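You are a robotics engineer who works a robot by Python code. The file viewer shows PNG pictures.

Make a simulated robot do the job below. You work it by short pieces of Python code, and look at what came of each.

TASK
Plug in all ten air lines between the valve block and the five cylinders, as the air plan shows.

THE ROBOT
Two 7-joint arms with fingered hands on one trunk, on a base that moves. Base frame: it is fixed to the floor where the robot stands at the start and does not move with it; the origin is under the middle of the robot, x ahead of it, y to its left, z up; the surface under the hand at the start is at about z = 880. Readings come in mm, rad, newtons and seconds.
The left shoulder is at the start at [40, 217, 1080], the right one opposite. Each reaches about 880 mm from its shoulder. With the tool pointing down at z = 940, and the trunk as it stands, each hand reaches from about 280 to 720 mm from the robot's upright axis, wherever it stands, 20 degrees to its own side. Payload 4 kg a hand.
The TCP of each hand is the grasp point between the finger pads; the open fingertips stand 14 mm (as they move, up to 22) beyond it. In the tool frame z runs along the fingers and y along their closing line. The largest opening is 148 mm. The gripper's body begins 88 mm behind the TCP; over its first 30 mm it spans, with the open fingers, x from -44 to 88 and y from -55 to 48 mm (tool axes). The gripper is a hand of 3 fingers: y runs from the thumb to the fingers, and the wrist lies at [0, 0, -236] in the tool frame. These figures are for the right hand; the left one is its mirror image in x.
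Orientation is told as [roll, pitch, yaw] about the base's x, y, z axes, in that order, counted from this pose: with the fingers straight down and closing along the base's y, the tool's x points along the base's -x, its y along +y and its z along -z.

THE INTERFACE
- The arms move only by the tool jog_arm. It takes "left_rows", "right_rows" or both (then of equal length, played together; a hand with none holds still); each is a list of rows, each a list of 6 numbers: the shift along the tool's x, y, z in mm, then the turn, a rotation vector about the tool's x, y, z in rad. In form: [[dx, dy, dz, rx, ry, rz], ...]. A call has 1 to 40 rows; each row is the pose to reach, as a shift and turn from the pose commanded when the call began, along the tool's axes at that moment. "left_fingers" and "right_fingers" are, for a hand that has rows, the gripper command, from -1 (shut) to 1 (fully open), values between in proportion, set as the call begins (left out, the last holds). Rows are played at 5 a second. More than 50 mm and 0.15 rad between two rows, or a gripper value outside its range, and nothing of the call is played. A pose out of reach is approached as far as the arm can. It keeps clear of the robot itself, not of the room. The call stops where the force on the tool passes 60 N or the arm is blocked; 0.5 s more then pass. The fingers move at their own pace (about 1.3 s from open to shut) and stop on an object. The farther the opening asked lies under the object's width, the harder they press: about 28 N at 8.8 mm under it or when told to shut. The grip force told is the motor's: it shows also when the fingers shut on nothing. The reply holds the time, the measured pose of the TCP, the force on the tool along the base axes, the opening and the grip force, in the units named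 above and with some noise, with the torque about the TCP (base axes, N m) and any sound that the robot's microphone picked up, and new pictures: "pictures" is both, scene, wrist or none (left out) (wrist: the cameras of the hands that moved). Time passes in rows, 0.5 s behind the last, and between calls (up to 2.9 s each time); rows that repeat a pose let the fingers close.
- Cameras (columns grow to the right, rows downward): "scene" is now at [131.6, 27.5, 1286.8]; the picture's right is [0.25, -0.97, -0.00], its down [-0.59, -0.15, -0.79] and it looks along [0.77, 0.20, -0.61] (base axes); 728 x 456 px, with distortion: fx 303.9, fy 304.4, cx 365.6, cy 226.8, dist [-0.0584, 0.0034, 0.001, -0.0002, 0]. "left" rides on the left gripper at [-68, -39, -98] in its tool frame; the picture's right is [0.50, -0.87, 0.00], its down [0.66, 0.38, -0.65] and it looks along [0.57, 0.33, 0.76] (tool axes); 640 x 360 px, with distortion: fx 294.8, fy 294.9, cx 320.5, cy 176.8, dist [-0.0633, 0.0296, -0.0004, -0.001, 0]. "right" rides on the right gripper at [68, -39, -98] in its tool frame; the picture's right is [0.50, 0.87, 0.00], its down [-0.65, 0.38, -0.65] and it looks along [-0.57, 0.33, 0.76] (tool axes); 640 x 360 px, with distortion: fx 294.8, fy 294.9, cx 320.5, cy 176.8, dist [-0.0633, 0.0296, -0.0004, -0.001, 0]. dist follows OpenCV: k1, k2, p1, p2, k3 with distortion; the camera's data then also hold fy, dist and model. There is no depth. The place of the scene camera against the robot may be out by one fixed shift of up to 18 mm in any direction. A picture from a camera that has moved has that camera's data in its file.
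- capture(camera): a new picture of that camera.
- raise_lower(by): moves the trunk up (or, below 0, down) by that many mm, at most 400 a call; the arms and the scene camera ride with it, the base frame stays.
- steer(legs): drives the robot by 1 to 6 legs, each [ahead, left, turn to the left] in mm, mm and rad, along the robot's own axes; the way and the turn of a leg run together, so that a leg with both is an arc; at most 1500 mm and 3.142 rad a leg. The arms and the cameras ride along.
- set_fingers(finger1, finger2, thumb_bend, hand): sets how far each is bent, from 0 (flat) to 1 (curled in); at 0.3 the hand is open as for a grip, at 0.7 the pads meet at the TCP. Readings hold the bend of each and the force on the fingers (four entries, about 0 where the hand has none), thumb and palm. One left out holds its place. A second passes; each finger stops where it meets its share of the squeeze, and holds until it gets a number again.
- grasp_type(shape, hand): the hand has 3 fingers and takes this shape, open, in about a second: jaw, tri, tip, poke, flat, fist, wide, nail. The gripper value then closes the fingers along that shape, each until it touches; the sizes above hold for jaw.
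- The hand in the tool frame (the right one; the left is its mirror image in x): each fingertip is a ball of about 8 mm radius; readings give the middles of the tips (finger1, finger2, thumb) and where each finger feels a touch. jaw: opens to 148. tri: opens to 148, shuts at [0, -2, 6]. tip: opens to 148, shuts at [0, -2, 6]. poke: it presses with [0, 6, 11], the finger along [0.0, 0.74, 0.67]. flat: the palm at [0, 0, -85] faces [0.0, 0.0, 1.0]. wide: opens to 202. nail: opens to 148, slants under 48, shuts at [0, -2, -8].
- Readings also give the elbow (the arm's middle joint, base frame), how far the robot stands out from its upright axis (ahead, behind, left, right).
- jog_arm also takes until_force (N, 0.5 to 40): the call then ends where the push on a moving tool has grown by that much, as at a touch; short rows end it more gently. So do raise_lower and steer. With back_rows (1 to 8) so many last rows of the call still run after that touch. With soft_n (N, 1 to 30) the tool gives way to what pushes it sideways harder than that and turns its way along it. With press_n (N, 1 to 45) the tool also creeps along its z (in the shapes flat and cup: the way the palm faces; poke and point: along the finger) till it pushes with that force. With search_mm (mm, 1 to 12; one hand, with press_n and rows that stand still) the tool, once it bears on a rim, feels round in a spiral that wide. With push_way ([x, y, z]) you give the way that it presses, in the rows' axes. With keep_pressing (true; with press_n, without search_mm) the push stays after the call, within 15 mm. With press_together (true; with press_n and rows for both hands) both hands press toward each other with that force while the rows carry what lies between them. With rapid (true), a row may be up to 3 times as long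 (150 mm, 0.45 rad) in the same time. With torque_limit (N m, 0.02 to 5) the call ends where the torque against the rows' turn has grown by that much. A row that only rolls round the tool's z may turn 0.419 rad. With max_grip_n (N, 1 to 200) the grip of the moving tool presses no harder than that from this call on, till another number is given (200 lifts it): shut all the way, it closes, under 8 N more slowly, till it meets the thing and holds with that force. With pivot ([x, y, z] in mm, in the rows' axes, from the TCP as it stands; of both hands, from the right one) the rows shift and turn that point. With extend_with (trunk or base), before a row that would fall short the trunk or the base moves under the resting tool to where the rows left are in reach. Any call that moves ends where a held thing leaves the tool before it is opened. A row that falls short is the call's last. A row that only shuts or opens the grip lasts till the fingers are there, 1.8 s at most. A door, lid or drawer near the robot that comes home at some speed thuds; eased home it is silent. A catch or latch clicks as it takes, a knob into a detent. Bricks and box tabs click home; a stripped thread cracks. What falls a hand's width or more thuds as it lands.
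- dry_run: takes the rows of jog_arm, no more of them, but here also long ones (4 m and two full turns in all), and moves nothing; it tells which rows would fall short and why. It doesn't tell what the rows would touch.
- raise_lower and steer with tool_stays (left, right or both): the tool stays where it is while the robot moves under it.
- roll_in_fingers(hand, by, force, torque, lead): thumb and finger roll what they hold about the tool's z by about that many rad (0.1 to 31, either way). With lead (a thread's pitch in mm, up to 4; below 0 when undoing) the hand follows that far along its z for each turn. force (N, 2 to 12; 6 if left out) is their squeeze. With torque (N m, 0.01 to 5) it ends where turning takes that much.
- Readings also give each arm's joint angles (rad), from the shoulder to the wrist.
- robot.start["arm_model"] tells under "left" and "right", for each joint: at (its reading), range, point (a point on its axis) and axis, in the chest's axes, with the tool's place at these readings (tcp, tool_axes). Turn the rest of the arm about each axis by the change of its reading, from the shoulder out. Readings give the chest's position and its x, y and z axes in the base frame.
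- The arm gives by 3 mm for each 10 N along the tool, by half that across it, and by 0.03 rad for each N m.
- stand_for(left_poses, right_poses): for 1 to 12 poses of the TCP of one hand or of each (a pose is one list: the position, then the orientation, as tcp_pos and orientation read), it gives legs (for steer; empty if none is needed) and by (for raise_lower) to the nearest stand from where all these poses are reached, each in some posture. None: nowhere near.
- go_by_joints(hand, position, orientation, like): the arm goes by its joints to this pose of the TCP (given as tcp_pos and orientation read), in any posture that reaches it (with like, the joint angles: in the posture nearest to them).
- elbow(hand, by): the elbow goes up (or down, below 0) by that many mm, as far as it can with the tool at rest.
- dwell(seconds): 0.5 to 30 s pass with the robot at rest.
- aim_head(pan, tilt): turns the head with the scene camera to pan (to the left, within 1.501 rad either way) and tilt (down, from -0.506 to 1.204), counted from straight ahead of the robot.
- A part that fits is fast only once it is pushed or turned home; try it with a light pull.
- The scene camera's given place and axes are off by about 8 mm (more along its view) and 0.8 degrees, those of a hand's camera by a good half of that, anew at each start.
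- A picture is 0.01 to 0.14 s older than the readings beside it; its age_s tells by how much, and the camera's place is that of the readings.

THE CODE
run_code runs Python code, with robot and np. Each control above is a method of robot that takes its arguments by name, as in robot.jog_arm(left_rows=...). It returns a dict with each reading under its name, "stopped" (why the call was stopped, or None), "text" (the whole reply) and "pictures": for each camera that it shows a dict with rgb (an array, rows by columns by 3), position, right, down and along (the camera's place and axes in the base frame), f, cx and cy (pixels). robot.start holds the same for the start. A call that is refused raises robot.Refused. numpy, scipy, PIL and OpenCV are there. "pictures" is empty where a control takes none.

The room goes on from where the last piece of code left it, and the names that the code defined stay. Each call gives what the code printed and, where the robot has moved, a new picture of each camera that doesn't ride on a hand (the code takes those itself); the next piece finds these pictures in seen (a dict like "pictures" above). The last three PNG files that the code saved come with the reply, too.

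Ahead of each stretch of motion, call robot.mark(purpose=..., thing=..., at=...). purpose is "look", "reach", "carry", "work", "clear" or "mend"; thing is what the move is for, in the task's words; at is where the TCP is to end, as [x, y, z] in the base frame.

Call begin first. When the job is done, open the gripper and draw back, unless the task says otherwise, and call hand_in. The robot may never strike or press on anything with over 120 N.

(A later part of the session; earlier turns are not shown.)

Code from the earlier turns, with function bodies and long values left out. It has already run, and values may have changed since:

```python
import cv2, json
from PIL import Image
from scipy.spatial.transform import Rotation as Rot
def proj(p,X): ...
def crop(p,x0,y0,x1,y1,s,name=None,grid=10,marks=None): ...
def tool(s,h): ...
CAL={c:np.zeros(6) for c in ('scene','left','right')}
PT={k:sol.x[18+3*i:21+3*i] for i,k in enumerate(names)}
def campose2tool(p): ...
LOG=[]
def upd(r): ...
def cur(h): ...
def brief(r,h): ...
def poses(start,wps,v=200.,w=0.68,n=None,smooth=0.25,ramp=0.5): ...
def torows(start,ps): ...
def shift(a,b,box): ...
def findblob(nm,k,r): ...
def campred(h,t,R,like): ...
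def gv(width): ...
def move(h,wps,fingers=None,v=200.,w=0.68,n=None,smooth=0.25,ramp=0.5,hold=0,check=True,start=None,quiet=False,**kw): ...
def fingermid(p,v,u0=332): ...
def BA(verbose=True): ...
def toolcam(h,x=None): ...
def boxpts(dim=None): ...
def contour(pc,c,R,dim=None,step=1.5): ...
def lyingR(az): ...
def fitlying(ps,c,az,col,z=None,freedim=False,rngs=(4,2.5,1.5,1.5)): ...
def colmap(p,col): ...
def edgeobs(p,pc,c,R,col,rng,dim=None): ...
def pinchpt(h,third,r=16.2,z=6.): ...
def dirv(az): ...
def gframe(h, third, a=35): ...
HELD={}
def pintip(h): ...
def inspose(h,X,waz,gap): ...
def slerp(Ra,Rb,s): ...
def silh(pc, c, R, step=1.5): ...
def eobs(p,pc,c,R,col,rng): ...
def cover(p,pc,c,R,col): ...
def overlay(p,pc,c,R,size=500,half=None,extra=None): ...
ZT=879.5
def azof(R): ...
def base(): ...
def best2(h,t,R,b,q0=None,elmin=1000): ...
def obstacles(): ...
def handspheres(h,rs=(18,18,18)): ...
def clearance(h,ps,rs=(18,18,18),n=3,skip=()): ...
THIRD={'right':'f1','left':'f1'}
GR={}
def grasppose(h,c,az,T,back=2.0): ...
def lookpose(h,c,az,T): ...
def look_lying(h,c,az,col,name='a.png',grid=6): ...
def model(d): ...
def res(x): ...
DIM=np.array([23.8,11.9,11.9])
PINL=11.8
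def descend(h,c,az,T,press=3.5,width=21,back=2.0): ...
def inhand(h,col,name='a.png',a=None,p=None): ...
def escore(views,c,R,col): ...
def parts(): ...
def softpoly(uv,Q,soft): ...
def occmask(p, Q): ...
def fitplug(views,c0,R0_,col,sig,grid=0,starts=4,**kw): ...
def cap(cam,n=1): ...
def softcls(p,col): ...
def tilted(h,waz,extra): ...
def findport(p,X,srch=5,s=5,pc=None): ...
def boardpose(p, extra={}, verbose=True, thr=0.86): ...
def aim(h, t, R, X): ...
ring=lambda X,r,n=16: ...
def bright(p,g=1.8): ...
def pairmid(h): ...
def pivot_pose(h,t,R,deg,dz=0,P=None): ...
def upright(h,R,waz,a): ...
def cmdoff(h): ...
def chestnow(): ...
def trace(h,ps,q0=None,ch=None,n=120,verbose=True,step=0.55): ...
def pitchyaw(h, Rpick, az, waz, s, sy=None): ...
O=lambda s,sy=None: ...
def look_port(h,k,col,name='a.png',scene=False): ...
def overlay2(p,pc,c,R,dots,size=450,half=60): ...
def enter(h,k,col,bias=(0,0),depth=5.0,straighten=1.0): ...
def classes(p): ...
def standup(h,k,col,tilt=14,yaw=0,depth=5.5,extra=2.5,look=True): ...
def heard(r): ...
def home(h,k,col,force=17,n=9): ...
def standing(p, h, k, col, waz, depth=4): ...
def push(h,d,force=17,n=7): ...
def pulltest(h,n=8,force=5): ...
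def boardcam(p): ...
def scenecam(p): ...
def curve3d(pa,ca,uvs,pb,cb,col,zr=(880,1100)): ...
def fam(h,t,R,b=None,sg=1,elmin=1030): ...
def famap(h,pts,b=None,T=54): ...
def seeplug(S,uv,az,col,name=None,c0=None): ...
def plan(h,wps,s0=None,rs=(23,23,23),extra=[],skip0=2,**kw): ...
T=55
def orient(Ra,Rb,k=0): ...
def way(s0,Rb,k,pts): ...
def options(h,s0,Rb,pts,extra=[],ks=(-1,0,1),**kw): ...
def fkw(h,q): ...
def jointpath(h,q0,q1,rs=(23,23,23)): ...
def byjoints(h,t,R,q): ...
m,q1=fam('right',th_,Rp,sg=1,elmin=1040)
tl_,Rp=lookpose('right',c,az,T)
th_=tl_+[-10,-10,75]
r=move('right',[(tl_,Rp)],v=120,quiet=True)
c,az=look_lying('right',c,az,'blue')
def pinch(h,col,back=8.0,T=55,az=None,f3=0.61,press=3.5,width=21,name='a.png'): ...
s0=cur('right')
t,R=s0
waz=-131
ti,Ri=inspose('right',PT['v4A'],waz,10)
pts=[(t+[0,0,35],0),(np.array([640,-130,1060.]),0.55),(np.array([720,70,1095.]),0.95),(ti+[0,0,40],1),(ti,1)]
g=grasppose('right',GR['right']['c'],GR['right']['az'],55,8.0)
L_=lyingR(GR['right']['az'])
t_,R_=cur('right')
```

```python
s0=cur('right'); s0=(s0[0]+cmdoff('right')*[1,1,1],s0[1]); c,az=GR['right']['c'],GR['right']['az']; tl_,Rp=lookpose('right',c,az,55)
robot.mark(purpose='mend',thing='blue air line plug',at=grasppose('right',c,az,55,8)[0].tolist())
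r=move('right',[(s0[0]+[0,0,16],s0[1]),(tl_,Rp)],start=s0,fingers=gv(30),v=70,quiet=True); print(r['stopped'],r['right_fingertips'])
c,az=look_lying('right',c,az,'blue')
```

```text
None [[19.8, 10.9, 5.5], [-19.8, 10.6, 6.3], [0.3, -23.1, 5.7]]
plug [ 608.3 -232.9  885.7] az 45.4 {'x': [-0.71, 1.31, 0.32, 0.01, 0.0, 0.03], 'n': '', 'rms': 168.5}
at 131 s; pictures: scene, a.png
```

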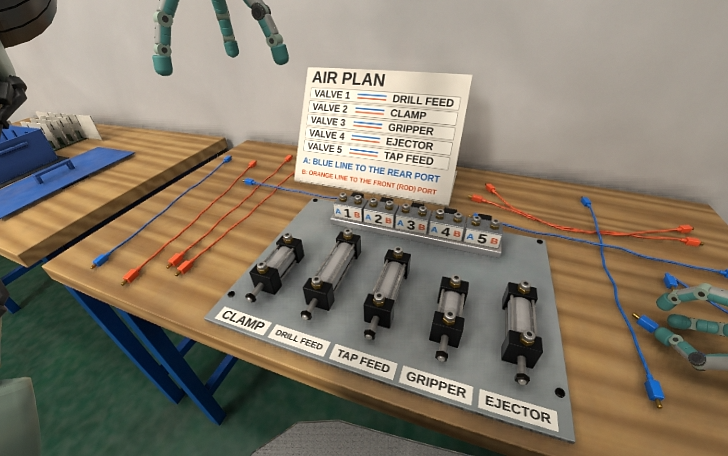

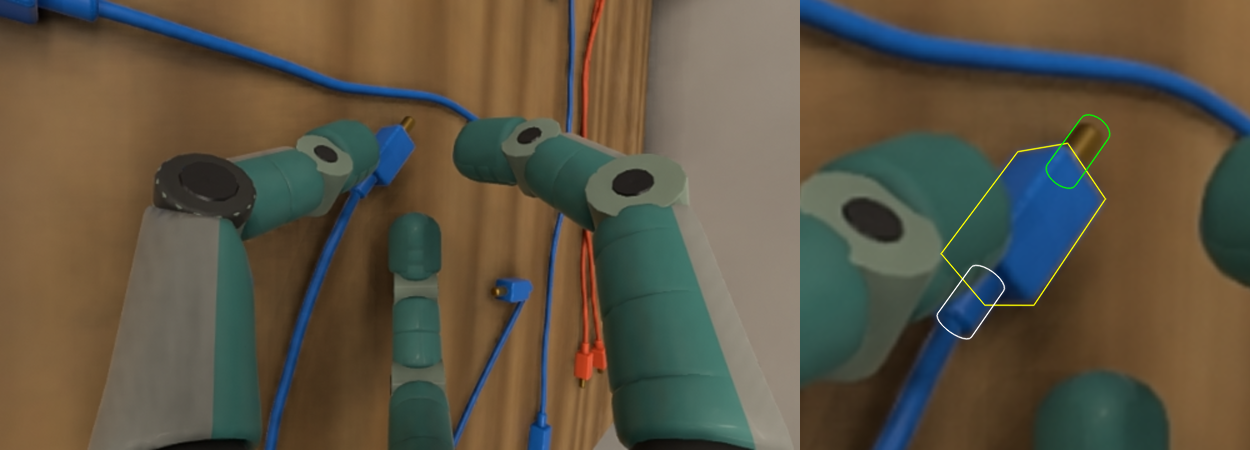

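```python
def pinch(h,col,back=8.0,T=55,az=None,f3=0.61,press=4.0,width=26,name='a.png'):
    c=GR[h]['c']; az=GR[h]['az'] if az is None else az; GR[h]['a']=90-T
    t,Rp=grasppose(h,c,az,T,back); t=t+Rp@(pinchpt(h,THIRD[h],18.5)-pinchpt(h,THIRD[h],width/2+8))*[0,0,1]
    s0=campose2tool(GR[h]['p'])
    ps=poses(s0,[(t+[0,0,9]-1.5*dirv(az),Rp),(t+[0,0,2],Rp)],v=45,smooth=0.08,ramp=0.3)+[(t+[0,0,z],Rp) for z in (-0.3*press,-0.75*press,-press)]
    rows=torows(s0,ps); d=robot.dry_run(**{h+'_rows':rows})
    if not d['text'].startswith('every'): print(d['text']); raise RuntimeError
    r=upd(robot.jog_arm(**{h+'_rows':rows,h+'_fingers':gv(width)})); tt,RR=tool(r,h); tips=np.array(r[h+'_fingertips']); zt=(tt+tips@RR.T)[1:,2]
    print('down',r['stopped'],'F',r[h+'_ft_force'],r[h+'_finger forces'],'tip heights',(zt-ZT).round(1),r.get(h+'_touch'))
    if zt.max()-ZT>12.3 or r[h+'_ft_force'][2]>16:
        look_lying(h,c,az,col); print('NOT CLOSED'); return None
    r=upd(robot.set_fingers(finger1=f3,finger2=0.76,thumb_bend=0.76,hand=h)); print('shut F',r[h+'_ft_force'],r[h+'_finger forces'],r[h+'_fingertips'])
    return inhand(h,col,name)
pinch('right','blue',T=55);
```

```text
down None F [-1.0, 1.3, 5.8] [0.1, 0.5, 0.0, 0.0, 5.7, 0.1] tip heights [ 9.7 10.4] [None, [-24.5, 10.3, 10.9], [-5.0, -20.7, 14.1]]
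shut F [0.1, -0.8, 1.4] [0.0, 9.4, 0.0, 0.0, 11.3, 0.0] [[21.2, 11.9, 5.7], [-10.9, 9.7, 4.8], [-0.4, -11.2, 7.6]]
pinch in plug frame [-5.3 -0.6 -0.2] turn [-0.1   0.03 -0.07] third [10.4  0.5 25. ] pair gap 23.6 pin [ 7.6  8.5 30.3]  190.2
at 134 s; pictures: scene, a.png
```

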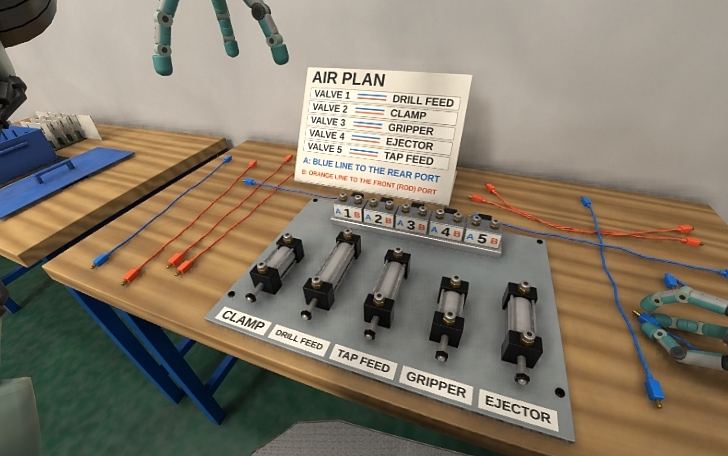

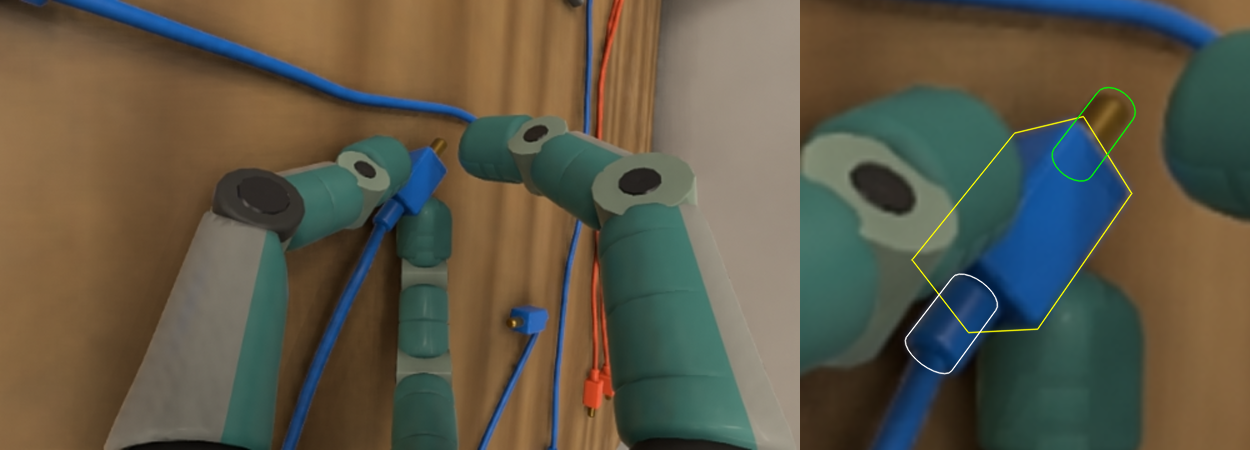

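```python
s0=cur('right'); t,R=s0; waz=-131; ti,Ri=inspose('right',PT['v4A'],waz,10)
pts=[(t+[0,0,35],0),(np.array([640,-130,1060.]),0.55),(np.array([720,70,1095.]),0.95),(ti+[0,0,40],1),(ti,1)]
kw=dict(v=170,w=0.7,smooth=0.18); options('right',s0,Ri,pts,**kw)
k=[k for k in (-1,0,1) if 0<orient(R,Ri,k).tw<4.5][0]; wps=way(s0,Ri,k,pts); ps=plan('right',wps,rs=(25,13,11),**kw)
robot.mark(purpose='carry',thing='blue air line to valve port 4A',at=ti.tolist())
r=move('right',wps,hold=1,quiet=True,**kw); print(r['stopped'],r['right_joint angles'],heard(r))
t,R=look_port('right','v4A','blue')
```

```text
k -1 twist -3.2 rows 28 no continuous way; breaks at 4
k 0 twist 3.1 rows 28 cost 1.00 end [ 1.9  0.4 -1.7  1.5 -2.   1.3  1.1] elbow [ 497. -221. 1173.] min margin 0.19 (j7) elbow z options 1023..1314
rows 28 [(15.8, 'port v4B', 'f1', 25), (18.6, 'port v4A', 'f1', 25), (28.0, 'valves', 'f1', 25)]
cost 1.00 end [ 1.9  0.4 -1.7  1.5 -2.   1.3  1.1] elbow [ 497. -221. 1173.] min margin 0.19 (j7) elbow z options 1023..1314
every row is in reach
None [1.927, 0.375, -1.758, 1.573, -1.894, 1.192, 1.197] []
pinch in plug frame [-5.  -0.5 -0.1] turn [-0.1  -0.03 -0.08] third [12.7  0.1 24.1] pair gap 23.9 pin [ 8.5  8.5 28.7]  193.9
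ports {'c2r': [-0.1, 0.1], 'v4A': [-0.0, -0.0], 'v4B': [0.0, -0.1]} shift [ 0.9 -0.8  0.1] [ 0.0008  0.0002 -0.0004]
pin - port [-1.8 -2.5  9.9] axis [-0.045 -0.036 -0.998] tilt 34.0 port seen True
at 140 s; pictures: scene, a.png
```

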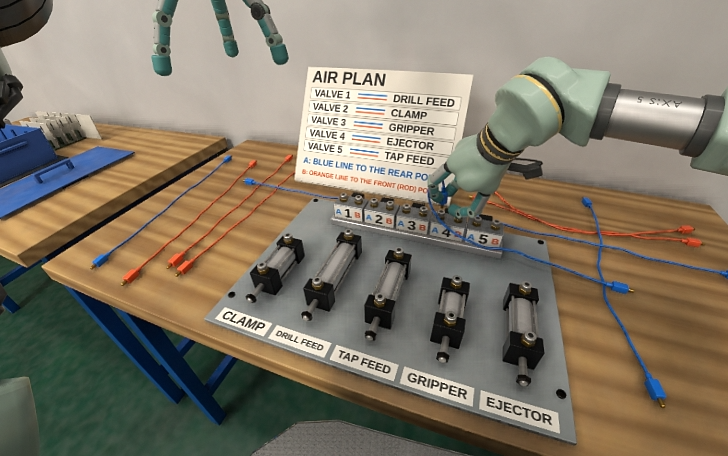

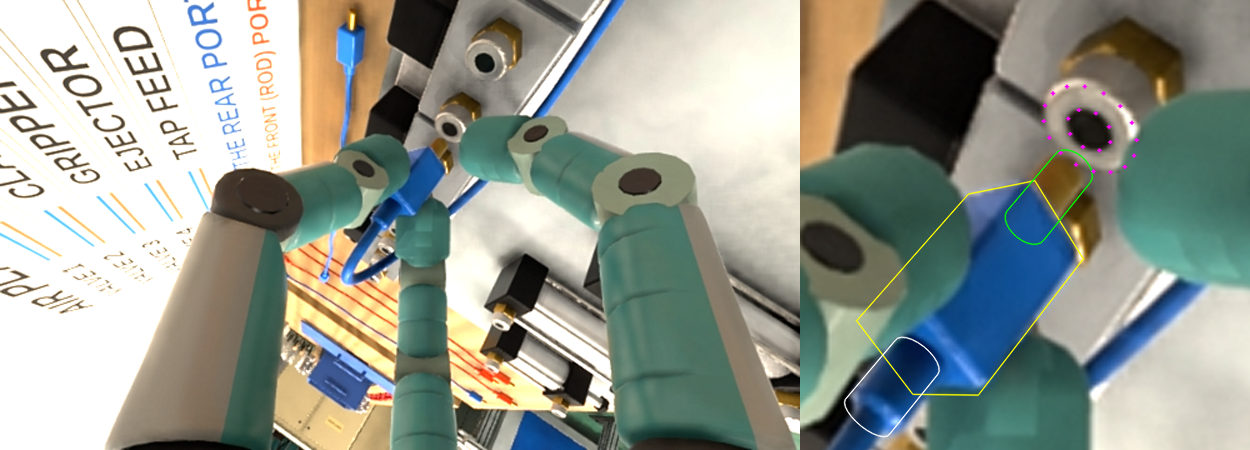

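```python
import inspect
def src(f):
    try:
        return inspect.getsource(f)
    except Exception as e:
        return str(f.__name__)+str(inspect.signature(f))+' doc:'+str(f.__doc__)
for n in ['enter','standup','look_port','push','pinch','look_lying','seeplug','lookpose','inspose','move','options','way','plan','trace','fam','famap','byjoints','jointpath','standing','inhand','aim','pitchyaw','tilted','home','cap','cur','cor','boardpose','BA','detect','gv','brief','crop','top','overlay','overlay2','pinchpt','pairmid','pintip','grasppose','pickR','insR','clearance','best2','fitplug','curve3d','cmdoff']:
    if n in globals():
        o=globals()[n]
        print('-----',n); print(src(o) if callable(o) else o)
```

```text
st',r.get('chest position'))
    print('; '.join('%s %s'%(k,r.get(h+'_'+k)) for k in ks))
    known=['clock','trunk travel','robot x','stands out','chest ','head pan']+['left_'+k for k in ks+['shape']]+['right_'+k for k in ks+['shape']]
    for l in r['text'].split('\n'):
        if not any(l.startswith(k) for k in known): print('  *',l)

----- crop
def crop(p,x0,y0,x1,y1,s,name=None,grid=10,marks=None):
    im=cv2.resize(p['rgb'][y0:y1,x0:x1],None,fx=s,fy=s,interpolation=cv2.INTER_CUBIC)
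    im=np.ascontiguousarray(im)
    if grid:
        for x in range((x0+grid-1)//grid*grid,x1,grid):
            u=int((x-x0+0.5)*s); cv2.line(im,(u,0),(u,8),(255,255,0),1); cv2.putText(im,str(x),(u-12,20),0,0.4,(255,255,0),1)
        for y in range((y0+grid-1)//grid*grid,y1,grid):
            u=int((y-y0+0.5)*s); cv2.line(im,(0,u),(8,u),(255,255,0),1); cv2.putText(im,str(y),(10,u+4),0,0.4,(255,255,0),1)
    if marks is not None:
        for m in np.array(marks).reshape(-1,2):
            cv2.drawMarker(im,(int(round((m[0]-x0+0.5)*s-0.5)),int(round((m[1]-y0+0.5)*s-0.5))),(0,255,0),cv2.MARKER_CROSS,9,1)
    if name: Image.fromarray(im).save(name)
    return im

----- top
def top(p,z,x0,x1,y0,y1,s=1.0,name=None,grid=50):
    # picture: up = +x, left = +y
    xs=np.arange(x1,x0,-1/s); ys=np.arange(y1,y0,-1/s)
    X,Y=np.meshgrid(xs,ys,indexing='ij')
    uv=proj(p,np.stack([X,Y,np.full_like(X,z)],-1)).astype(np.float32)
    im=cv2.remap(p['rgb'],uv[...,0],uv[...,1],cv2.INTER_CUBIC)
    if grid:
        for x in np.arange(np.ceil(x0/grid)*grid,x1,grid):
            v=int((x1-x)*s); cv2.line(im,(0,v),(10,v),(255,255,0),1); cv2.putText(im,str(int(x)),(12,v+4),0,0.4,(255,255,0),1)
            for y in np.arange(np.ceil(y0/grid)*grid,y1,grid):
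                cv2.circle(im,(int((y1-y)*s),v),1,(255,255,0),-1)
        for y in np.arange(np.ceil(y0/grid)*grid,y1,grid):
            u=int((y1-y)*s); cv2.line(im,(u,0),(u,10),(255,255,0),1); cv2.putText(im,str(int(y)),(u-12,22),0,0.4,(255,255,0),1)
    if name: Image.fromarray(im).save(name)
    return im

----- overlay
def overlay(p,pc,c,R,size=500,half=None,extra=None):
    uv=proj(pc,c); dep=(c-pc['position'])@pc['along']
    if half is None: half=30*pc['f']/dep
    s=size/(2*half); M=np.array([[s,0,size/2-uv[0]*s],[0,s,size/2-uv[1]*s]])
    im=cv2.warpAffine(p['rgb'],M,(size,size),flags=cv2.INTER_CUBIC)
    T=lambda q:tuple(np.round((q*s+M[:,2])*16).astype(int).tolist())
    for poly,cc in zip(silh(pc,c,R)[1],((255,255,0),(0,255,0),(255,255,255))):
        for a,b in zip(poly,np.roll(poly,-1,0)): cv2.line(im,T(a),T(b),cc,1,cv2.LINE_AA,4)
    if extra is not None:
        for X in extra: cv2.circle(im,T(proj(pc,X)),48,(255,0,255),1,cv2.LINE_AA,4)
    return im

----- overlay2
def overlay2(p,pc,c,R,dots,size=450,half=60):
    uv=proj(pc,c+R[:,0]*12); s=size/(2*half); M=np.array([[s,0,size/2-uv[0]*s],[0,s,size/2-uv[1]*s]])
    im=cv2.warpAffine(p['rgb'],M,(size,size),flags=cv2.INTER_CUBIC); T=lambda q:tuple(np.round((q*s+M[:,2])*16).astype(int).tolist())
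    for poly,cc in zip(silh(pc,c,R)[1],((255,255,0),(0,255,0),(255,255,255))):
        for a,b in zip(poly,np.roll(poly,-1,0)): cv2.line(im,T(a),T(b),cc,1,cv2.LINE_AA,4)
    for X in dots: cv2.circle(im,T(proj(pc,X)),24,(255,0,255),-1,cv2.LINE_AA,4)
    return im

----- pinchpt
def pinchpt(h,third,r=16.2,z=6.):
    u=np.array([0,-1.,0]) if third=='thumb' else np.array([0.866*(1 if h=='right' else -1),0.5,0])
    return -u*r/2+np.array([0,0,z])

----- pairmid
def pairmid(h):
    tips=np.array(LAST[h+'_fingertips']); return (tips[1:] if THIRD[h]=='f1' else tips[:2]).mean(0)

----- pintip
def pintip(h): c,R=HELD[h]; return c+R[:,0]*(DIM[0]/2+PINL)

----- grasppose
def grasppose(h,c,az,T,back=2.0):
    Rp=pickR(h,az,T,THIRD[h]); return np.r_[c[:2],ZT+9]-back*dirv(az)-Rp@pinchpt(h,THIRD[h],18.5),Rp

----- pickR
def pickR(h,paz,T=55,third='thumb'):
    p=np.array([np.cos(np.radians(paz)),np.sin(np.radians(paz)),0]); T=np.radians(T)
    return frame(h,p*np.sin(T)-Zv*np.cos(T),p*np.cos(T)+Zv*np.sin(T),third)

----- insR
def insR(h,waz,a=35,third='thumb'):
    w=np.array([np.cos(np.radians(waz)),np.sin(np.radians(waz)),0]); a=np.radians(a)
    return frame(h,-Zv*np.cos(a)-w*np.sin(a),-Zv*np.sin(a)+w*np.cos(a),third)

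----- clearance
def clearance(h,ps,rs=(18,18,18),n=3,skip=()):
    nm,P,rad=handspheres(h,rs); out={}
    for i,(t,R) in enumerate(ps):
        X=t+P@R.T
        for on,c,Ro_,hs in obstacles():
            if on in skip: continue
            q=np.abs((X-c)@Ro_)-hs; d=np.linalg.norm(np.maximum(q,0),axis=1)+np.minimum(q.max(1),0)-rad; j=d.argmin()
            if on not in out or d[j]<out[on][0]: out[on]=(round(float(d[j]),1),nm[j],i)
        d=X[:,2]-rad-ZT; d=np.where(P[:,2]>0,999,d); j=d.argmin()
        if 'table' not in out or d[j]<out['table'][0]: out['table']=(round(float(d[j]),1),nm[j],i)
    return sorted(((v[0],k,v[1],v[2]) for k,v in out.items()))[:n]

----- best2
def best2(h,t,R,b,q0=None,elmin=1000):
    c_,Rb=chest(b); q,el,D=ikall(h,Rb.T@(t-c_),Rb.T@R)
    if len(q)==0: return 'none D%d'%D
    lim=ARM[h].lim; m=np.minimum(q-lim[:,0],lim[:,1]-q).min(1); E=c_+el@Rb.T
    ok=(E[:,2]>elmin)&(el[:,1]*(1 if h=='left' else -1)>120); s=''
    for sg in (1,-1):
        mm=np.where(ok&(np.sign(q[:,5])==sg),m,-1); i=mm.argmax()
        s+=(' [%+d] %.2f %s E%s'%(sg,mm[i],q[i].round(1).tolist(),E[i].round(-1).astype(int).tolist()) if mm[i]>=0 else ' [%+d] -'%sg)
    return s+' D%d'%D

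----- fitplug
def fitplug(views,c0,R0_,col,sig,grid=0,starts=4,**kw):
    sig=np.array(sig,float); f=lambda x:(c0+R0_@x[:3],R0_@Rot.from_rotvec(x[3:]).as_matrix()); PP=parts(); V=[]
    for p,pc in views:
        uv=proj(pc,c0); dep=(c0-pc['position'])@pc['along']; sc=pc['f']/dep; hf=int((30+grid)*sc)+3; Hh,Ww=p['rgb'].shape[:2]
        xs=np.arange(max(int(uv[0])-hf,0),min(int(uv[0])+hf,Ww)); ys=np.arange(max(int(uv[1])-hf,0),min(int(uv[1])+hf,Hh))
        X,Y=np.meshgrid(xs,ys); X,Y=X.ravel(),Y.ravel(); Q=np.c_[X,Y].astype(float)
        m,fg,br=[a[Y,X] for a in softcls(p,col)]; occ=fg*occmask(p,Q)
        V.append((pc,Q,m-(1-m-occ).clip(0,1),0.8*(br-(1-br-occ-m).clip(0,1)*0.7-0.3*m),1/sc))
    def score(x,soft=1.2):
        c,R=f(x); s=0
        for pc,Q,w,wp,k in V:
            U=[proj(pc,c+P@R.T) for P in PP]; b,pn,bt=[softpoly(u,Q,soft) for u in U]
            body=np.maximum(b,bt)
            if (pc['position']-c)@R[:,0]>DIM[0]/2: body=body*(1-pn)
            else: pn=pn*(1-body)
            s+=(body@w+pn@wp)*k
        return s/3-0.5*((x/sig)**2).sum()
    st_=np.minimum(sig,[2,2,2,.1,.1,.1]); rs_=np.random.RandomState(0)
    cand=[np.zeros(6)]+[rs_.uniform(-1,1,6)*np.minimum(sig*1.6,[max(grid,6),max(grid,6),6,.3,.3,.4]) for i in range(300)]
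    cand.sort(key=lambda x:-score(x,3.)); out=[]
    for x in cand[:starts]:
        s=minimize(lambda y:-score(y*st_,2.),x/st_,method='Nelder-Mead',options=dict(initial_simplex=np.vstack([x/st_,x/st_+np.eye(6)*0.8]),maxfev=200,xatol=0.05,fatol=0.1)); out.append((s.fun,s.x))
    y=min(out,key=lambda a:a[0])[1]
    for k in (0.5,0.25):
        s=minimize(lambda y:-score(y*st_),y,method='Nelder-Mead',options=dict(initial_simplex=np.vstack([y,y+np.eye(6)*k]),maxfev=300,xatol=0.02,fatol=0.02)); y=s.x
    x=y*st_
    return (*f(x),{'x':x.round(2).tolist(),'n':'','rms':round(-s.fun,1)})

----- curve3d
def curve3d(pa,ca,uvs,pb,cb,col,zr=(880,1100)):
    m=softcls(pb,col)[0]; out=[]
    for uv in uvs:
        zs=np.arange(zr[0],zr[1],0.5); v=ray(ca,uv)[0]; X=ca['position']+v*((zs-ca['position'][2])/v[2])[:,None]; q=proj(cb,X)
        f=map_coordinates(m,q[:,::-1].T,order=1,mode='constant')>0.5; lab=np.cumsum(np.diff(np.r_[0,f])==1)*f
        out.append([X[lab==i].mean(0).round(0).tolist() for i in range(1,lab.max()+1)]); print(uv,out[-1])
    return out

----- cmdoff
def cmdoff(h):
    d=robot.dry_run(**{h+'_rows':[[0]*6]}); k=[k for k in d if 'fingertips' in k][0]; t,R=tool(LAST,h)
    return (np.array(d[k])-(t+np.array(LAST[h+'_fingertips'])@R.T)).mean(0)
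at 140 s; pictures: none, as the robot has not moved
```

```python
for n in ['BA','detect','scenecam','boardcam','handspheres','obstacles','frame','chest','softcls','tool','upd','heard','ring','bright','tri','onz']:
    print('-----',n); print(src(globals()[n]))
print({k:v.round(1).tolist() for k,v in PT.items()}); print(CAL); print(DIM,PINL,THIRD)
S=cap('scene',5); Image.fromarray(cv2.resize(S['rgb'],None,fx=2,fy=2,interpolation=cv2.INTER_CUBIC)).save('s.png')
_=look_port('right','v4A','blue')
```

```text
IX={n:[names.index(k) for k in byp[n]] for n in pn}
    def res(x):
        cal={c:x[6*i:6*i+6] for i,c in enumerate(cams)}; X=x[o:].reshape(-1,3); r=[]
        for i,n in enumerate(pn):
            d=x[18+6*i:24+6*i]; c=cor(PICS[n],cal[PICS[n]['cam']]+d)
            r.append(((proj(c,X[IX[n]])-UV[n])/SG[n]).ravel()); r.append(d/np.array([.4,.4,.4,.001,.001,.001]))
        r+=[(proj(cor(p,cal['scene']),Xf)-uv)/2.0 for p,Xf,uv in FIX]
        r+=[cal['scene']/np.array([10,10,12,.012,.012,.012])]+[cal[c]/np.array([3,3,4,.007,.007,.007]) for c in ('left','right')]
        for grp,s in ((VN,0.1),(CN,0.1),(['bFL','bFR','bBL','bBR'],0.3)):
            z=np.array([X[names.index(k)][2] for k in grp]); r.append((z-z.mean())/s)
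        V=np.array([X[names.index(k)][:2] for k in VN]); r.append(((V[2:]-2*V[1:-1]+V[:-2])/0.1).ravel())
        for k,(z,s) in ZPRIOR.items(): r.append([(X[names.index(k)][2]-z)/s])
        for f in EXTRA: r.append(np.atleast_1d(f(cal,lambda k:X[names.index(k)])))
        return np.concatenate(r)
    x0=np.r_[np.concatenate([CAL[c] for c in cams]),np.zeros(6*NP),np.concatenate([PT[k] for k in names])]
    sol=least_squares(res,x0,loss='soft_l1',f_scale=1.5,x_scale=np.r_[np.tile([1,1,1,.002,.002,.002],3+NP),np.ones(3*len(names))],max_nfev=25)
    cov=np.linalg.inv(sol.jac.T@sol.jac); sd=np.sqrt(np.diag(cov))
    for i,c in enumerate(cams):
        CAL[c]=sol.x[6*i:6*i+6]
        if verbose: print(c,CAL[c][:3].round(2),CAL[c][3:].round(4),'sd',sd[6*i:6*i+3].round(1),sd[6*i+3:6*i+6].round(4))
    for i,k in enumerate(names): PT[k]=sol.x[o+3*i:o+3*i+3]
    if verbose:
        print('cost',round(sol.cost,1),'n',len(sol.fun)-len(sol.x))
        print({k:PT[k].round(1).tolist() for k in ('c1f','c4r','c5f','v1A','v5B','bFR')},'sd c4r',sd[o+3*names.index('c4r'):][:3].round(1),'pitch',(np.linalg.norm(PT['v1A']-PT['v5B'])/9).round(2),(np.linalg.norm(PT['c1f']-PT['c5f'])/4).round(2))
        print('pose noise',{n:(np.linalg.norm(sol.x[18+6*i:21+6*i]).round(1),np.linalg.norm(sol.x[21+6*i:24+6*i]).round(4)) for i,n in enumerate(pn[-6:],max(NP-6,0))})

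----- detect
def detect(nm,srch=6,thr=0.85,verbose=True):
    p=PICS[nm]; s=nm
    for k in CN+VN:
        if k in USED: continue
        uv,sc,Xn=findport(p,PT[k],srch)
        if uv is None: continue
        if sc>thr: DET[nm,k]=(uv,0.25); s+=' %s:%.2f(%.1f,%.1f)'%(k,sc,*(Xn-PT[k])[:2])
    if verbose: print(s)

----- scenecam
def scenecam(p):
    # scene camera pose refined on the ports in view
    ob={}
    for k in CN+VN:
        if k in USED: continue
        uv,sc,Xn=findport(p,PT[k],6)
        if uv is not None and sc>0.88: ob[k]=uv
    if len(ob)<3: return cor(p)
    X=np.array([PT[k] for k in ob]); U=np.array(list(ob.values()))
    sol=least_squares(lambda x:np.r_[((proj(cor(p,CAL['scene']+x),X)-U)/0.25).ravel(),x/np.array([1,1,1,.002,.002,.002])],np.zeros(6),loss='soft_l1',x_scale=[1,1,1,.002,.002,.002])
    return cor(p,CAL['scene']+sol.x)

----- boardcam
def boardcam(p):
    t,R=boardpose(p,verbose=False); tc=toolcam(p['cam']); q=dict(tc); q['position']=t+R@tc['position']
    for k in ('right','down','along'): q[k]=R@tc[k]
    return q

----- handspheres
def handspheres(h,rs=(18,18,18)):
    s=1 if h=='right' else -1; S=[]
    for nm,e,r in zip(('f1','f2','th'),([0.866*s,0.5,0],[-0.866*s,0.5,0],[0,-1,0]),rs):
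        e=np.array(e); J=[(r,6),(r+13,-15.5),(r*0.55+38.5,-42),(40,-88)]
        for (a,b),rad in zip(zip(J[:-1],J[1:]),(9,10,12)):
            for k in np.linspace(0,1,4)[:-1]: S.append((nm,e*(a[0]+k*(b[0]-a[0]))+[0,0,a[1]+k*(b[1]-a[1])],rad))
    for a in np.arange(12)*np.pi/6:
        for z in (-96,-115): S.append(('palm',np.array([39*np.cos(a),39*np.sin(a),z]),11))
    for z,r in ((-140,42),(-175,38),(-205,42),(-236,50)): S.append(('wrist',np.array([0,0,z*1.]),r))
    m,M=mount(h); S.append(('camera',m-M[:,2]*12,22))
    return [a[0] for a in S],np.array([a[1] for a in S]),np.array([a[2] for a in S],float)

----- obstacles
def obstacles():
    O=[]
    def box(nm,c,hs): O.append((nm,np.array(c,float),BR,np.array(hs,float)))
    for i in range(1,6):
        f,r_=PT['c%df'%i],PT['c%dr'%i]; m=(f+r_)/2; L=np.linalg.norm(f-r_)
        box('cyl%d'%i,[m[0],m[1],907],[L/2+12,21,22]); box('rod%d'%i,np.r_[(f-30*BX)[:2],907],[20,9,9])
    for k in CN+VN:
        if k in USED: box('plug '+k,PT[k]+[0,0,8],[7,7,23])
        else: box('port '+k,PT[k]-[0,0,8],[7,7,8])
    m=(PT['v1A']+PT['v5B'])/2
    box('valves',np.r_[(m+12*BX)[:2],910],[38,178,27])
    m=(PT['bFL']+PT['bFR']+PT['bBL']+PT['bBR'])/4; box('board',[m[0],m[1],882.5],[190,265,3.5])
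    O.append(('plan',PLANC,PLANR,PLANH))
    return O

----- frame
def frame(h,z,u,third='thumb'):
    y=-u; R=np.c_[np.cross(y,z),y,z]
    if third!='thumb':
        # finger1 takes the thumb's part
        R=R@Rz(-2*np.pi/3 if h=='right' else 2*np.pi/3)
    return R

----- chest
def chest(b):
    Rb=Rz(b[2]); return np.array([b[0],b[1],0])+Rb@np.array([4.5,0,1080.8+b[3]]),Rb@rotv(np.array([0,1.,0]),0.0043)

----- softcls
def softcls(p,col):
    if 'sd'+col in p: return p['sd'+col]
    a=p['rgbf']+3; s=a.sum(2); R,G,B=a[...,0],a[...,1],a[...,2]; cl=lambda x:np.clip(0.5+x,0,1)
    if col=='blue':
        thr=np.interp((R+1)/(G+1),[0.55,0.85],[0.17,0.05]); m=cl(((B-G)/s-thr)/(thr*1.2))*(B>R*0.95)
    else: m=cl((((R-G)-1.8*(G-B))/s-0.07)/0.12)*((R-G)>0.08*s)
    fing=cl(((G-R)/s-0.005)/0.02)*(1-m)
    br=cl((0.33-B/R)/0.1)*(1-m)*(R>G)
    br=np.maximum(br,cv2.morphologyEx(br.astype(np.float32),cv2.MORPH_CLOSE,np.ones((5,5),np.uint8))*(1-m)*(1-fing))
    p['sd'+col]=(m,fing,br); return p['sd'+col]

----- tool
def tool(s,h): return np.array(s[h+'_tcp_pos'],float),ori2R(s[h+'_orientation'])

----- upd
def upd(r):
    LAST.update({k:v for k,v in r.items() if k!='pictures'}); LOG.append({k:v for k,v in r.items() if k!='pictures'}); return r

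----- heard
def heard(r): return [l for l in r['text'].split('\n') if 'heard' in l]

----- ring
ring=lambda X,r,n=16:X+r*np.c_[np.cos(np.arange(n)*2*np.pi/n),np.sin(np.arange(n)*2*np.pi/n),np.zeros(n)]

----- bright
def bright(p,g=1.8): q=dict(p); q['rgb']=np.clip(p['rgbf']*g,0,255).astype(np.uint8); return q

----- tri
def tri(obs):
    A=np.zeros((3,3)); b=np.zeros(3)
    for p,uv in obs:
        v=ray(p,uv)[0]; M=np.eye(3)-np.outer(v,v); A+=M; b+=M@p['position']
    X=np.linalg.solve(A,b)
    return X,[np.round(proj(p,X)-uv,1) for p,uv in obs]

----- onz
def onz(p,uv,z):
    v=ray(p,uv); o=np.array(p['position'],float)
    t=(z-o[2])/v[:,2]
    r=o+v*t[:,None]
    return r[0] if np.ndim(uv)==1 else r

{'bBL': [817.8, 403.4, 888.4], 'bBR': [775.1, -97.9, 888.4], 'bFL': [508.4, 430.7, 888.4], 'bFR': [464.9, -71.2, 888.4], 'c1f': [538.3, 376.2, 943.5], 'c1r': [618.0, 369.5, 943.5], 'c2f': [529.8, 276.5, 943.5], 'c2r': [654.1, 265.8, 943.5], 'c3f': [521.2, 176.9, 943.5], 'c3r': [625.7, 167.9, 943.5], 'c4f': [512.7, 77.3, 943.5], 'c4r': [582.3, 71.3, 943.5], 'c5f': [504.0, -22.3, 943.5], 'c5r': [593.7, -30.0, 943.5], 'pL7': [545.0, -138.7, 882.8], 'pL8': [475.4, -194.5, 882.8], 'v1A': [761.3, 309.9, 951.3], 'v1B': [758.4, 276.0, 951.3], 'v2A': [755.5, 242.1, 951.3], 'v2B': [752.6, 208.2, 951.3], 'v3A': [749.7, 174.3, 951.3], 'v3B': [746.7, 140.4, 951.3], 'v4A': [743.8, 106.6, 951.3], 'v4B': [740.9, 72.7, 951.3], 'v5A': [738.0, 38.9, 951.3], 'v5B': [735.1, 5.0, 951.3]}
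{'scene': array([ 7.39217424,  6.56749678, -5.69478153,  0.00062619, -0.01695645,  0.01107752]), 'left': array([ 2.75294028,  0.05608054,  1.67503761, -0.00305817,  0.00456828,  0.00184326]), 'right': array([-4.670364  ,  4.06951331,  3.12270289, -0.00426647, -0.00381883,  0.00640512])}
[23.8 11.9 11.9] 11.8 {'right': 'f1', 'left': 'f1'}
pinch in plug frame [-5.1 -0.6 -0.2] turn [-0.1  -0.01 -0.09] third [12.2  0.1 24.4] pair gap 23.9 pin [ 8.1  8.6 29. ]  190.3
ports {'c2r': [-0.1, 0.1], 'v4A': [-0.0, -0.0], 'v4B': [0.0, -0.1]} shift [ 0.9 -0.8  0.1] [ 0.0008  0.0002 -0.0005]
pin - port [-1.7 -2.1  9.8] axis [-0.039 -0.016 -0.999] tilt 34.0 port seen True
at 140 s; pictures: s.png, a.png
```

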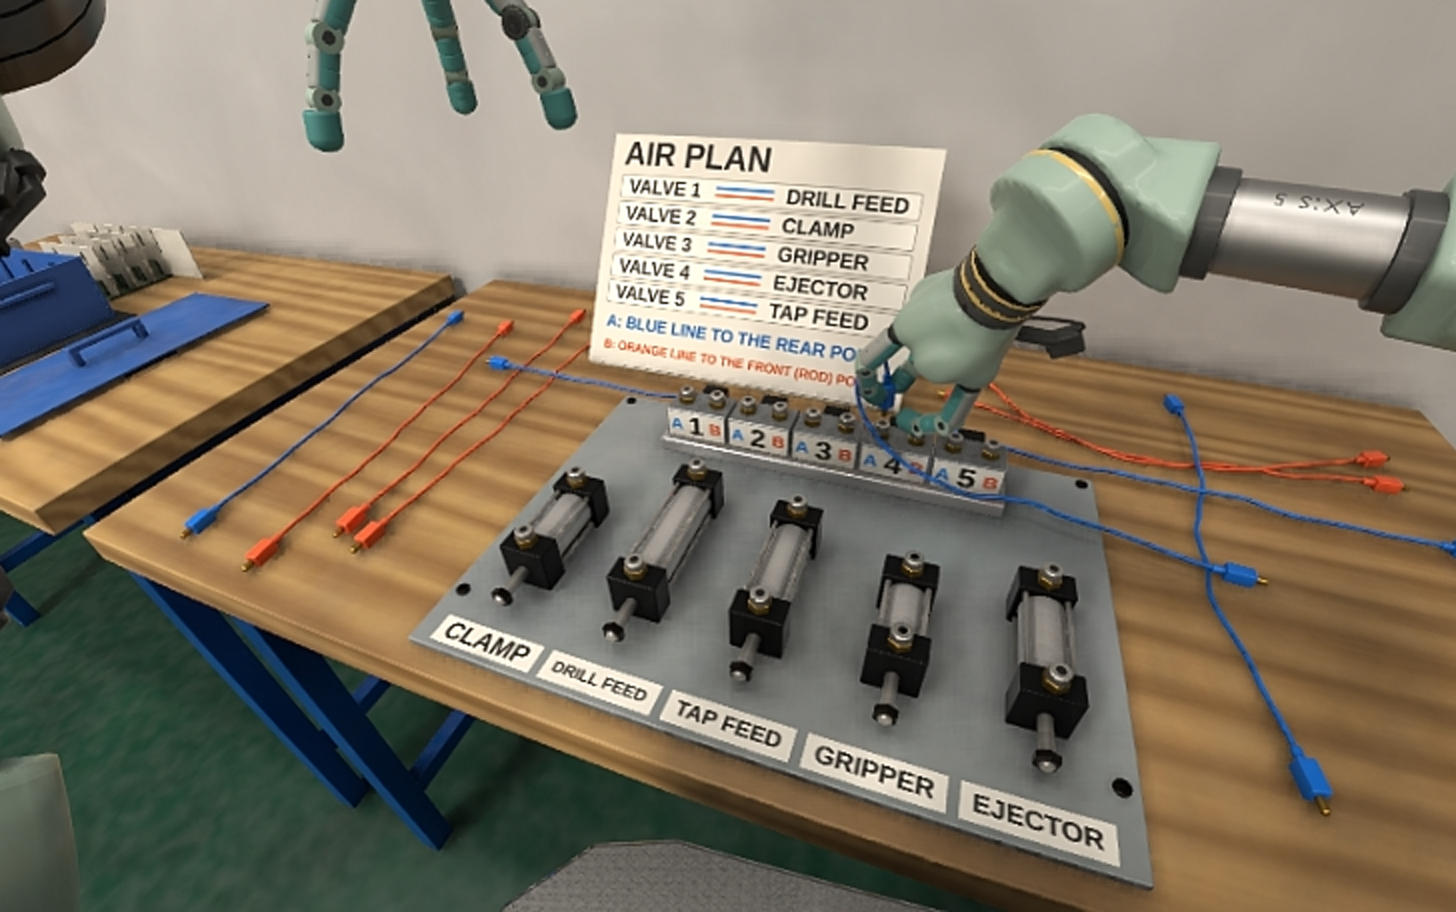

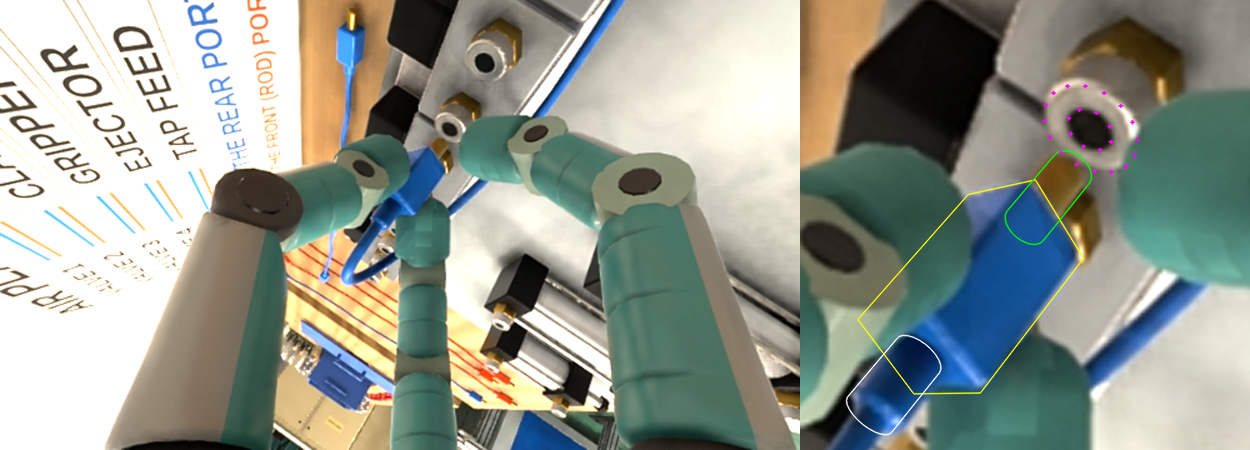

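```python
robot.mark(purpose='work',thing='blue air line, plug into valve 4 port A',at=[740,101,972])
_=enter('right','v4A','blue')
```

```text
stopped: stopped in row 8 (right hand): the force on the tool changed by as much as was asked; the commanded pose now lies on the row's line, as far along as the tool got F [-0.4, -0.3, 1.2] [0.0, 9.2, 0.0, 0.0, 9.0, 0.0] []
pinch in plug frame [-5.  -0.6  0.7] turn [-0.11 -0.06 -0.07] third [13.5 -0.2 24.3] pair gap 23.9 pin [ 8.6  8.4 28.7]  183.1
ports {'c2r': [-0.0, 0.3], 'v1A': [0.1, -0.1], 'v4B': [-0.0, -0.1]} shift [-0.2 -0.5  0.1] [0.0003 0.0009 0.0006]
pin - port [-0.3 -0.2  1. ] axis [-0.031 -0.048 -0.998] tilt 36.0 port seen False
at 142 s; pictures: scene, a.png
```

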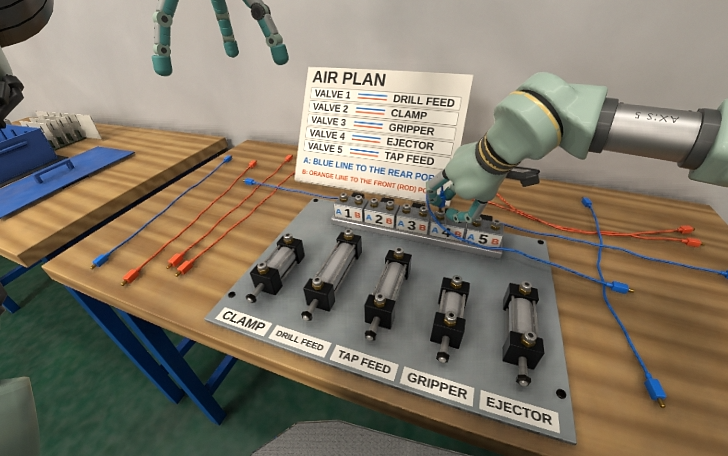

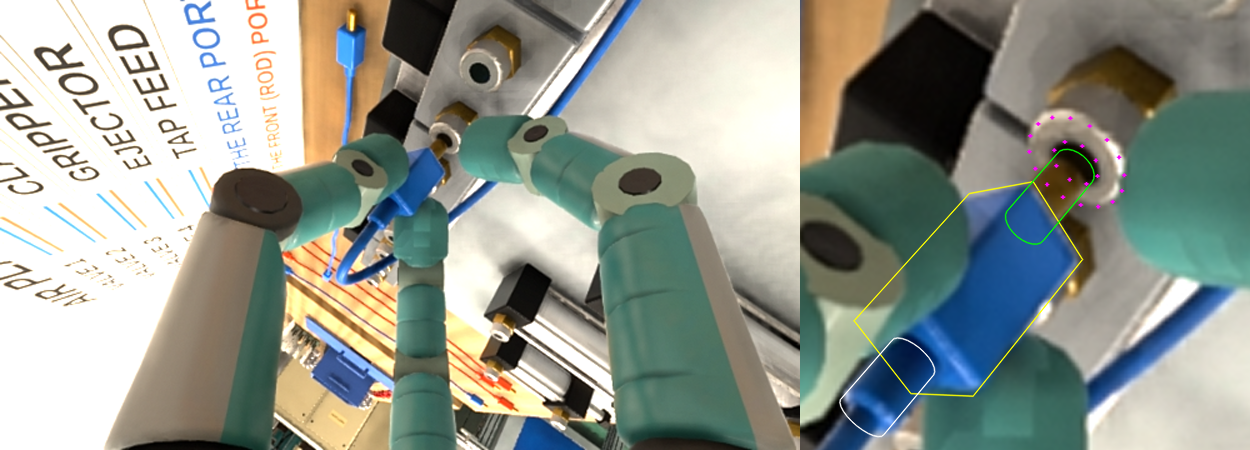

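```python
p=GR['right']['ph']; pb=bright(p,1.6)
a=crop(pb,330,80,390,140,12,None,grid=10)
t,R=GR['right']['pose']; c,Rh=HELD['right']; tc=toolcam('right')
mk=proj(tc,np.vstack([(ring(PT['v4A'],3.3,12)-t)@R]))
mk2=proj(tc,pintip('right')+3*(np.cos(np.arange(8)*np.pi/4)[:,None]*Rh[:,1]+np.sin(np.arange(8)*np.pi/4)[:,None]*Rh[:,2]))
b=crop(pb,330,80,390,140,12,None,grid=10,marks=mk2)
Image.fromarray(np.hstack([a,b])).save('a.png')
print(cmdoff('right'))
```

```text
[-0.50548787 -0.8356384   0.62138513]
at 142 s; pictures: scene, a.png
```

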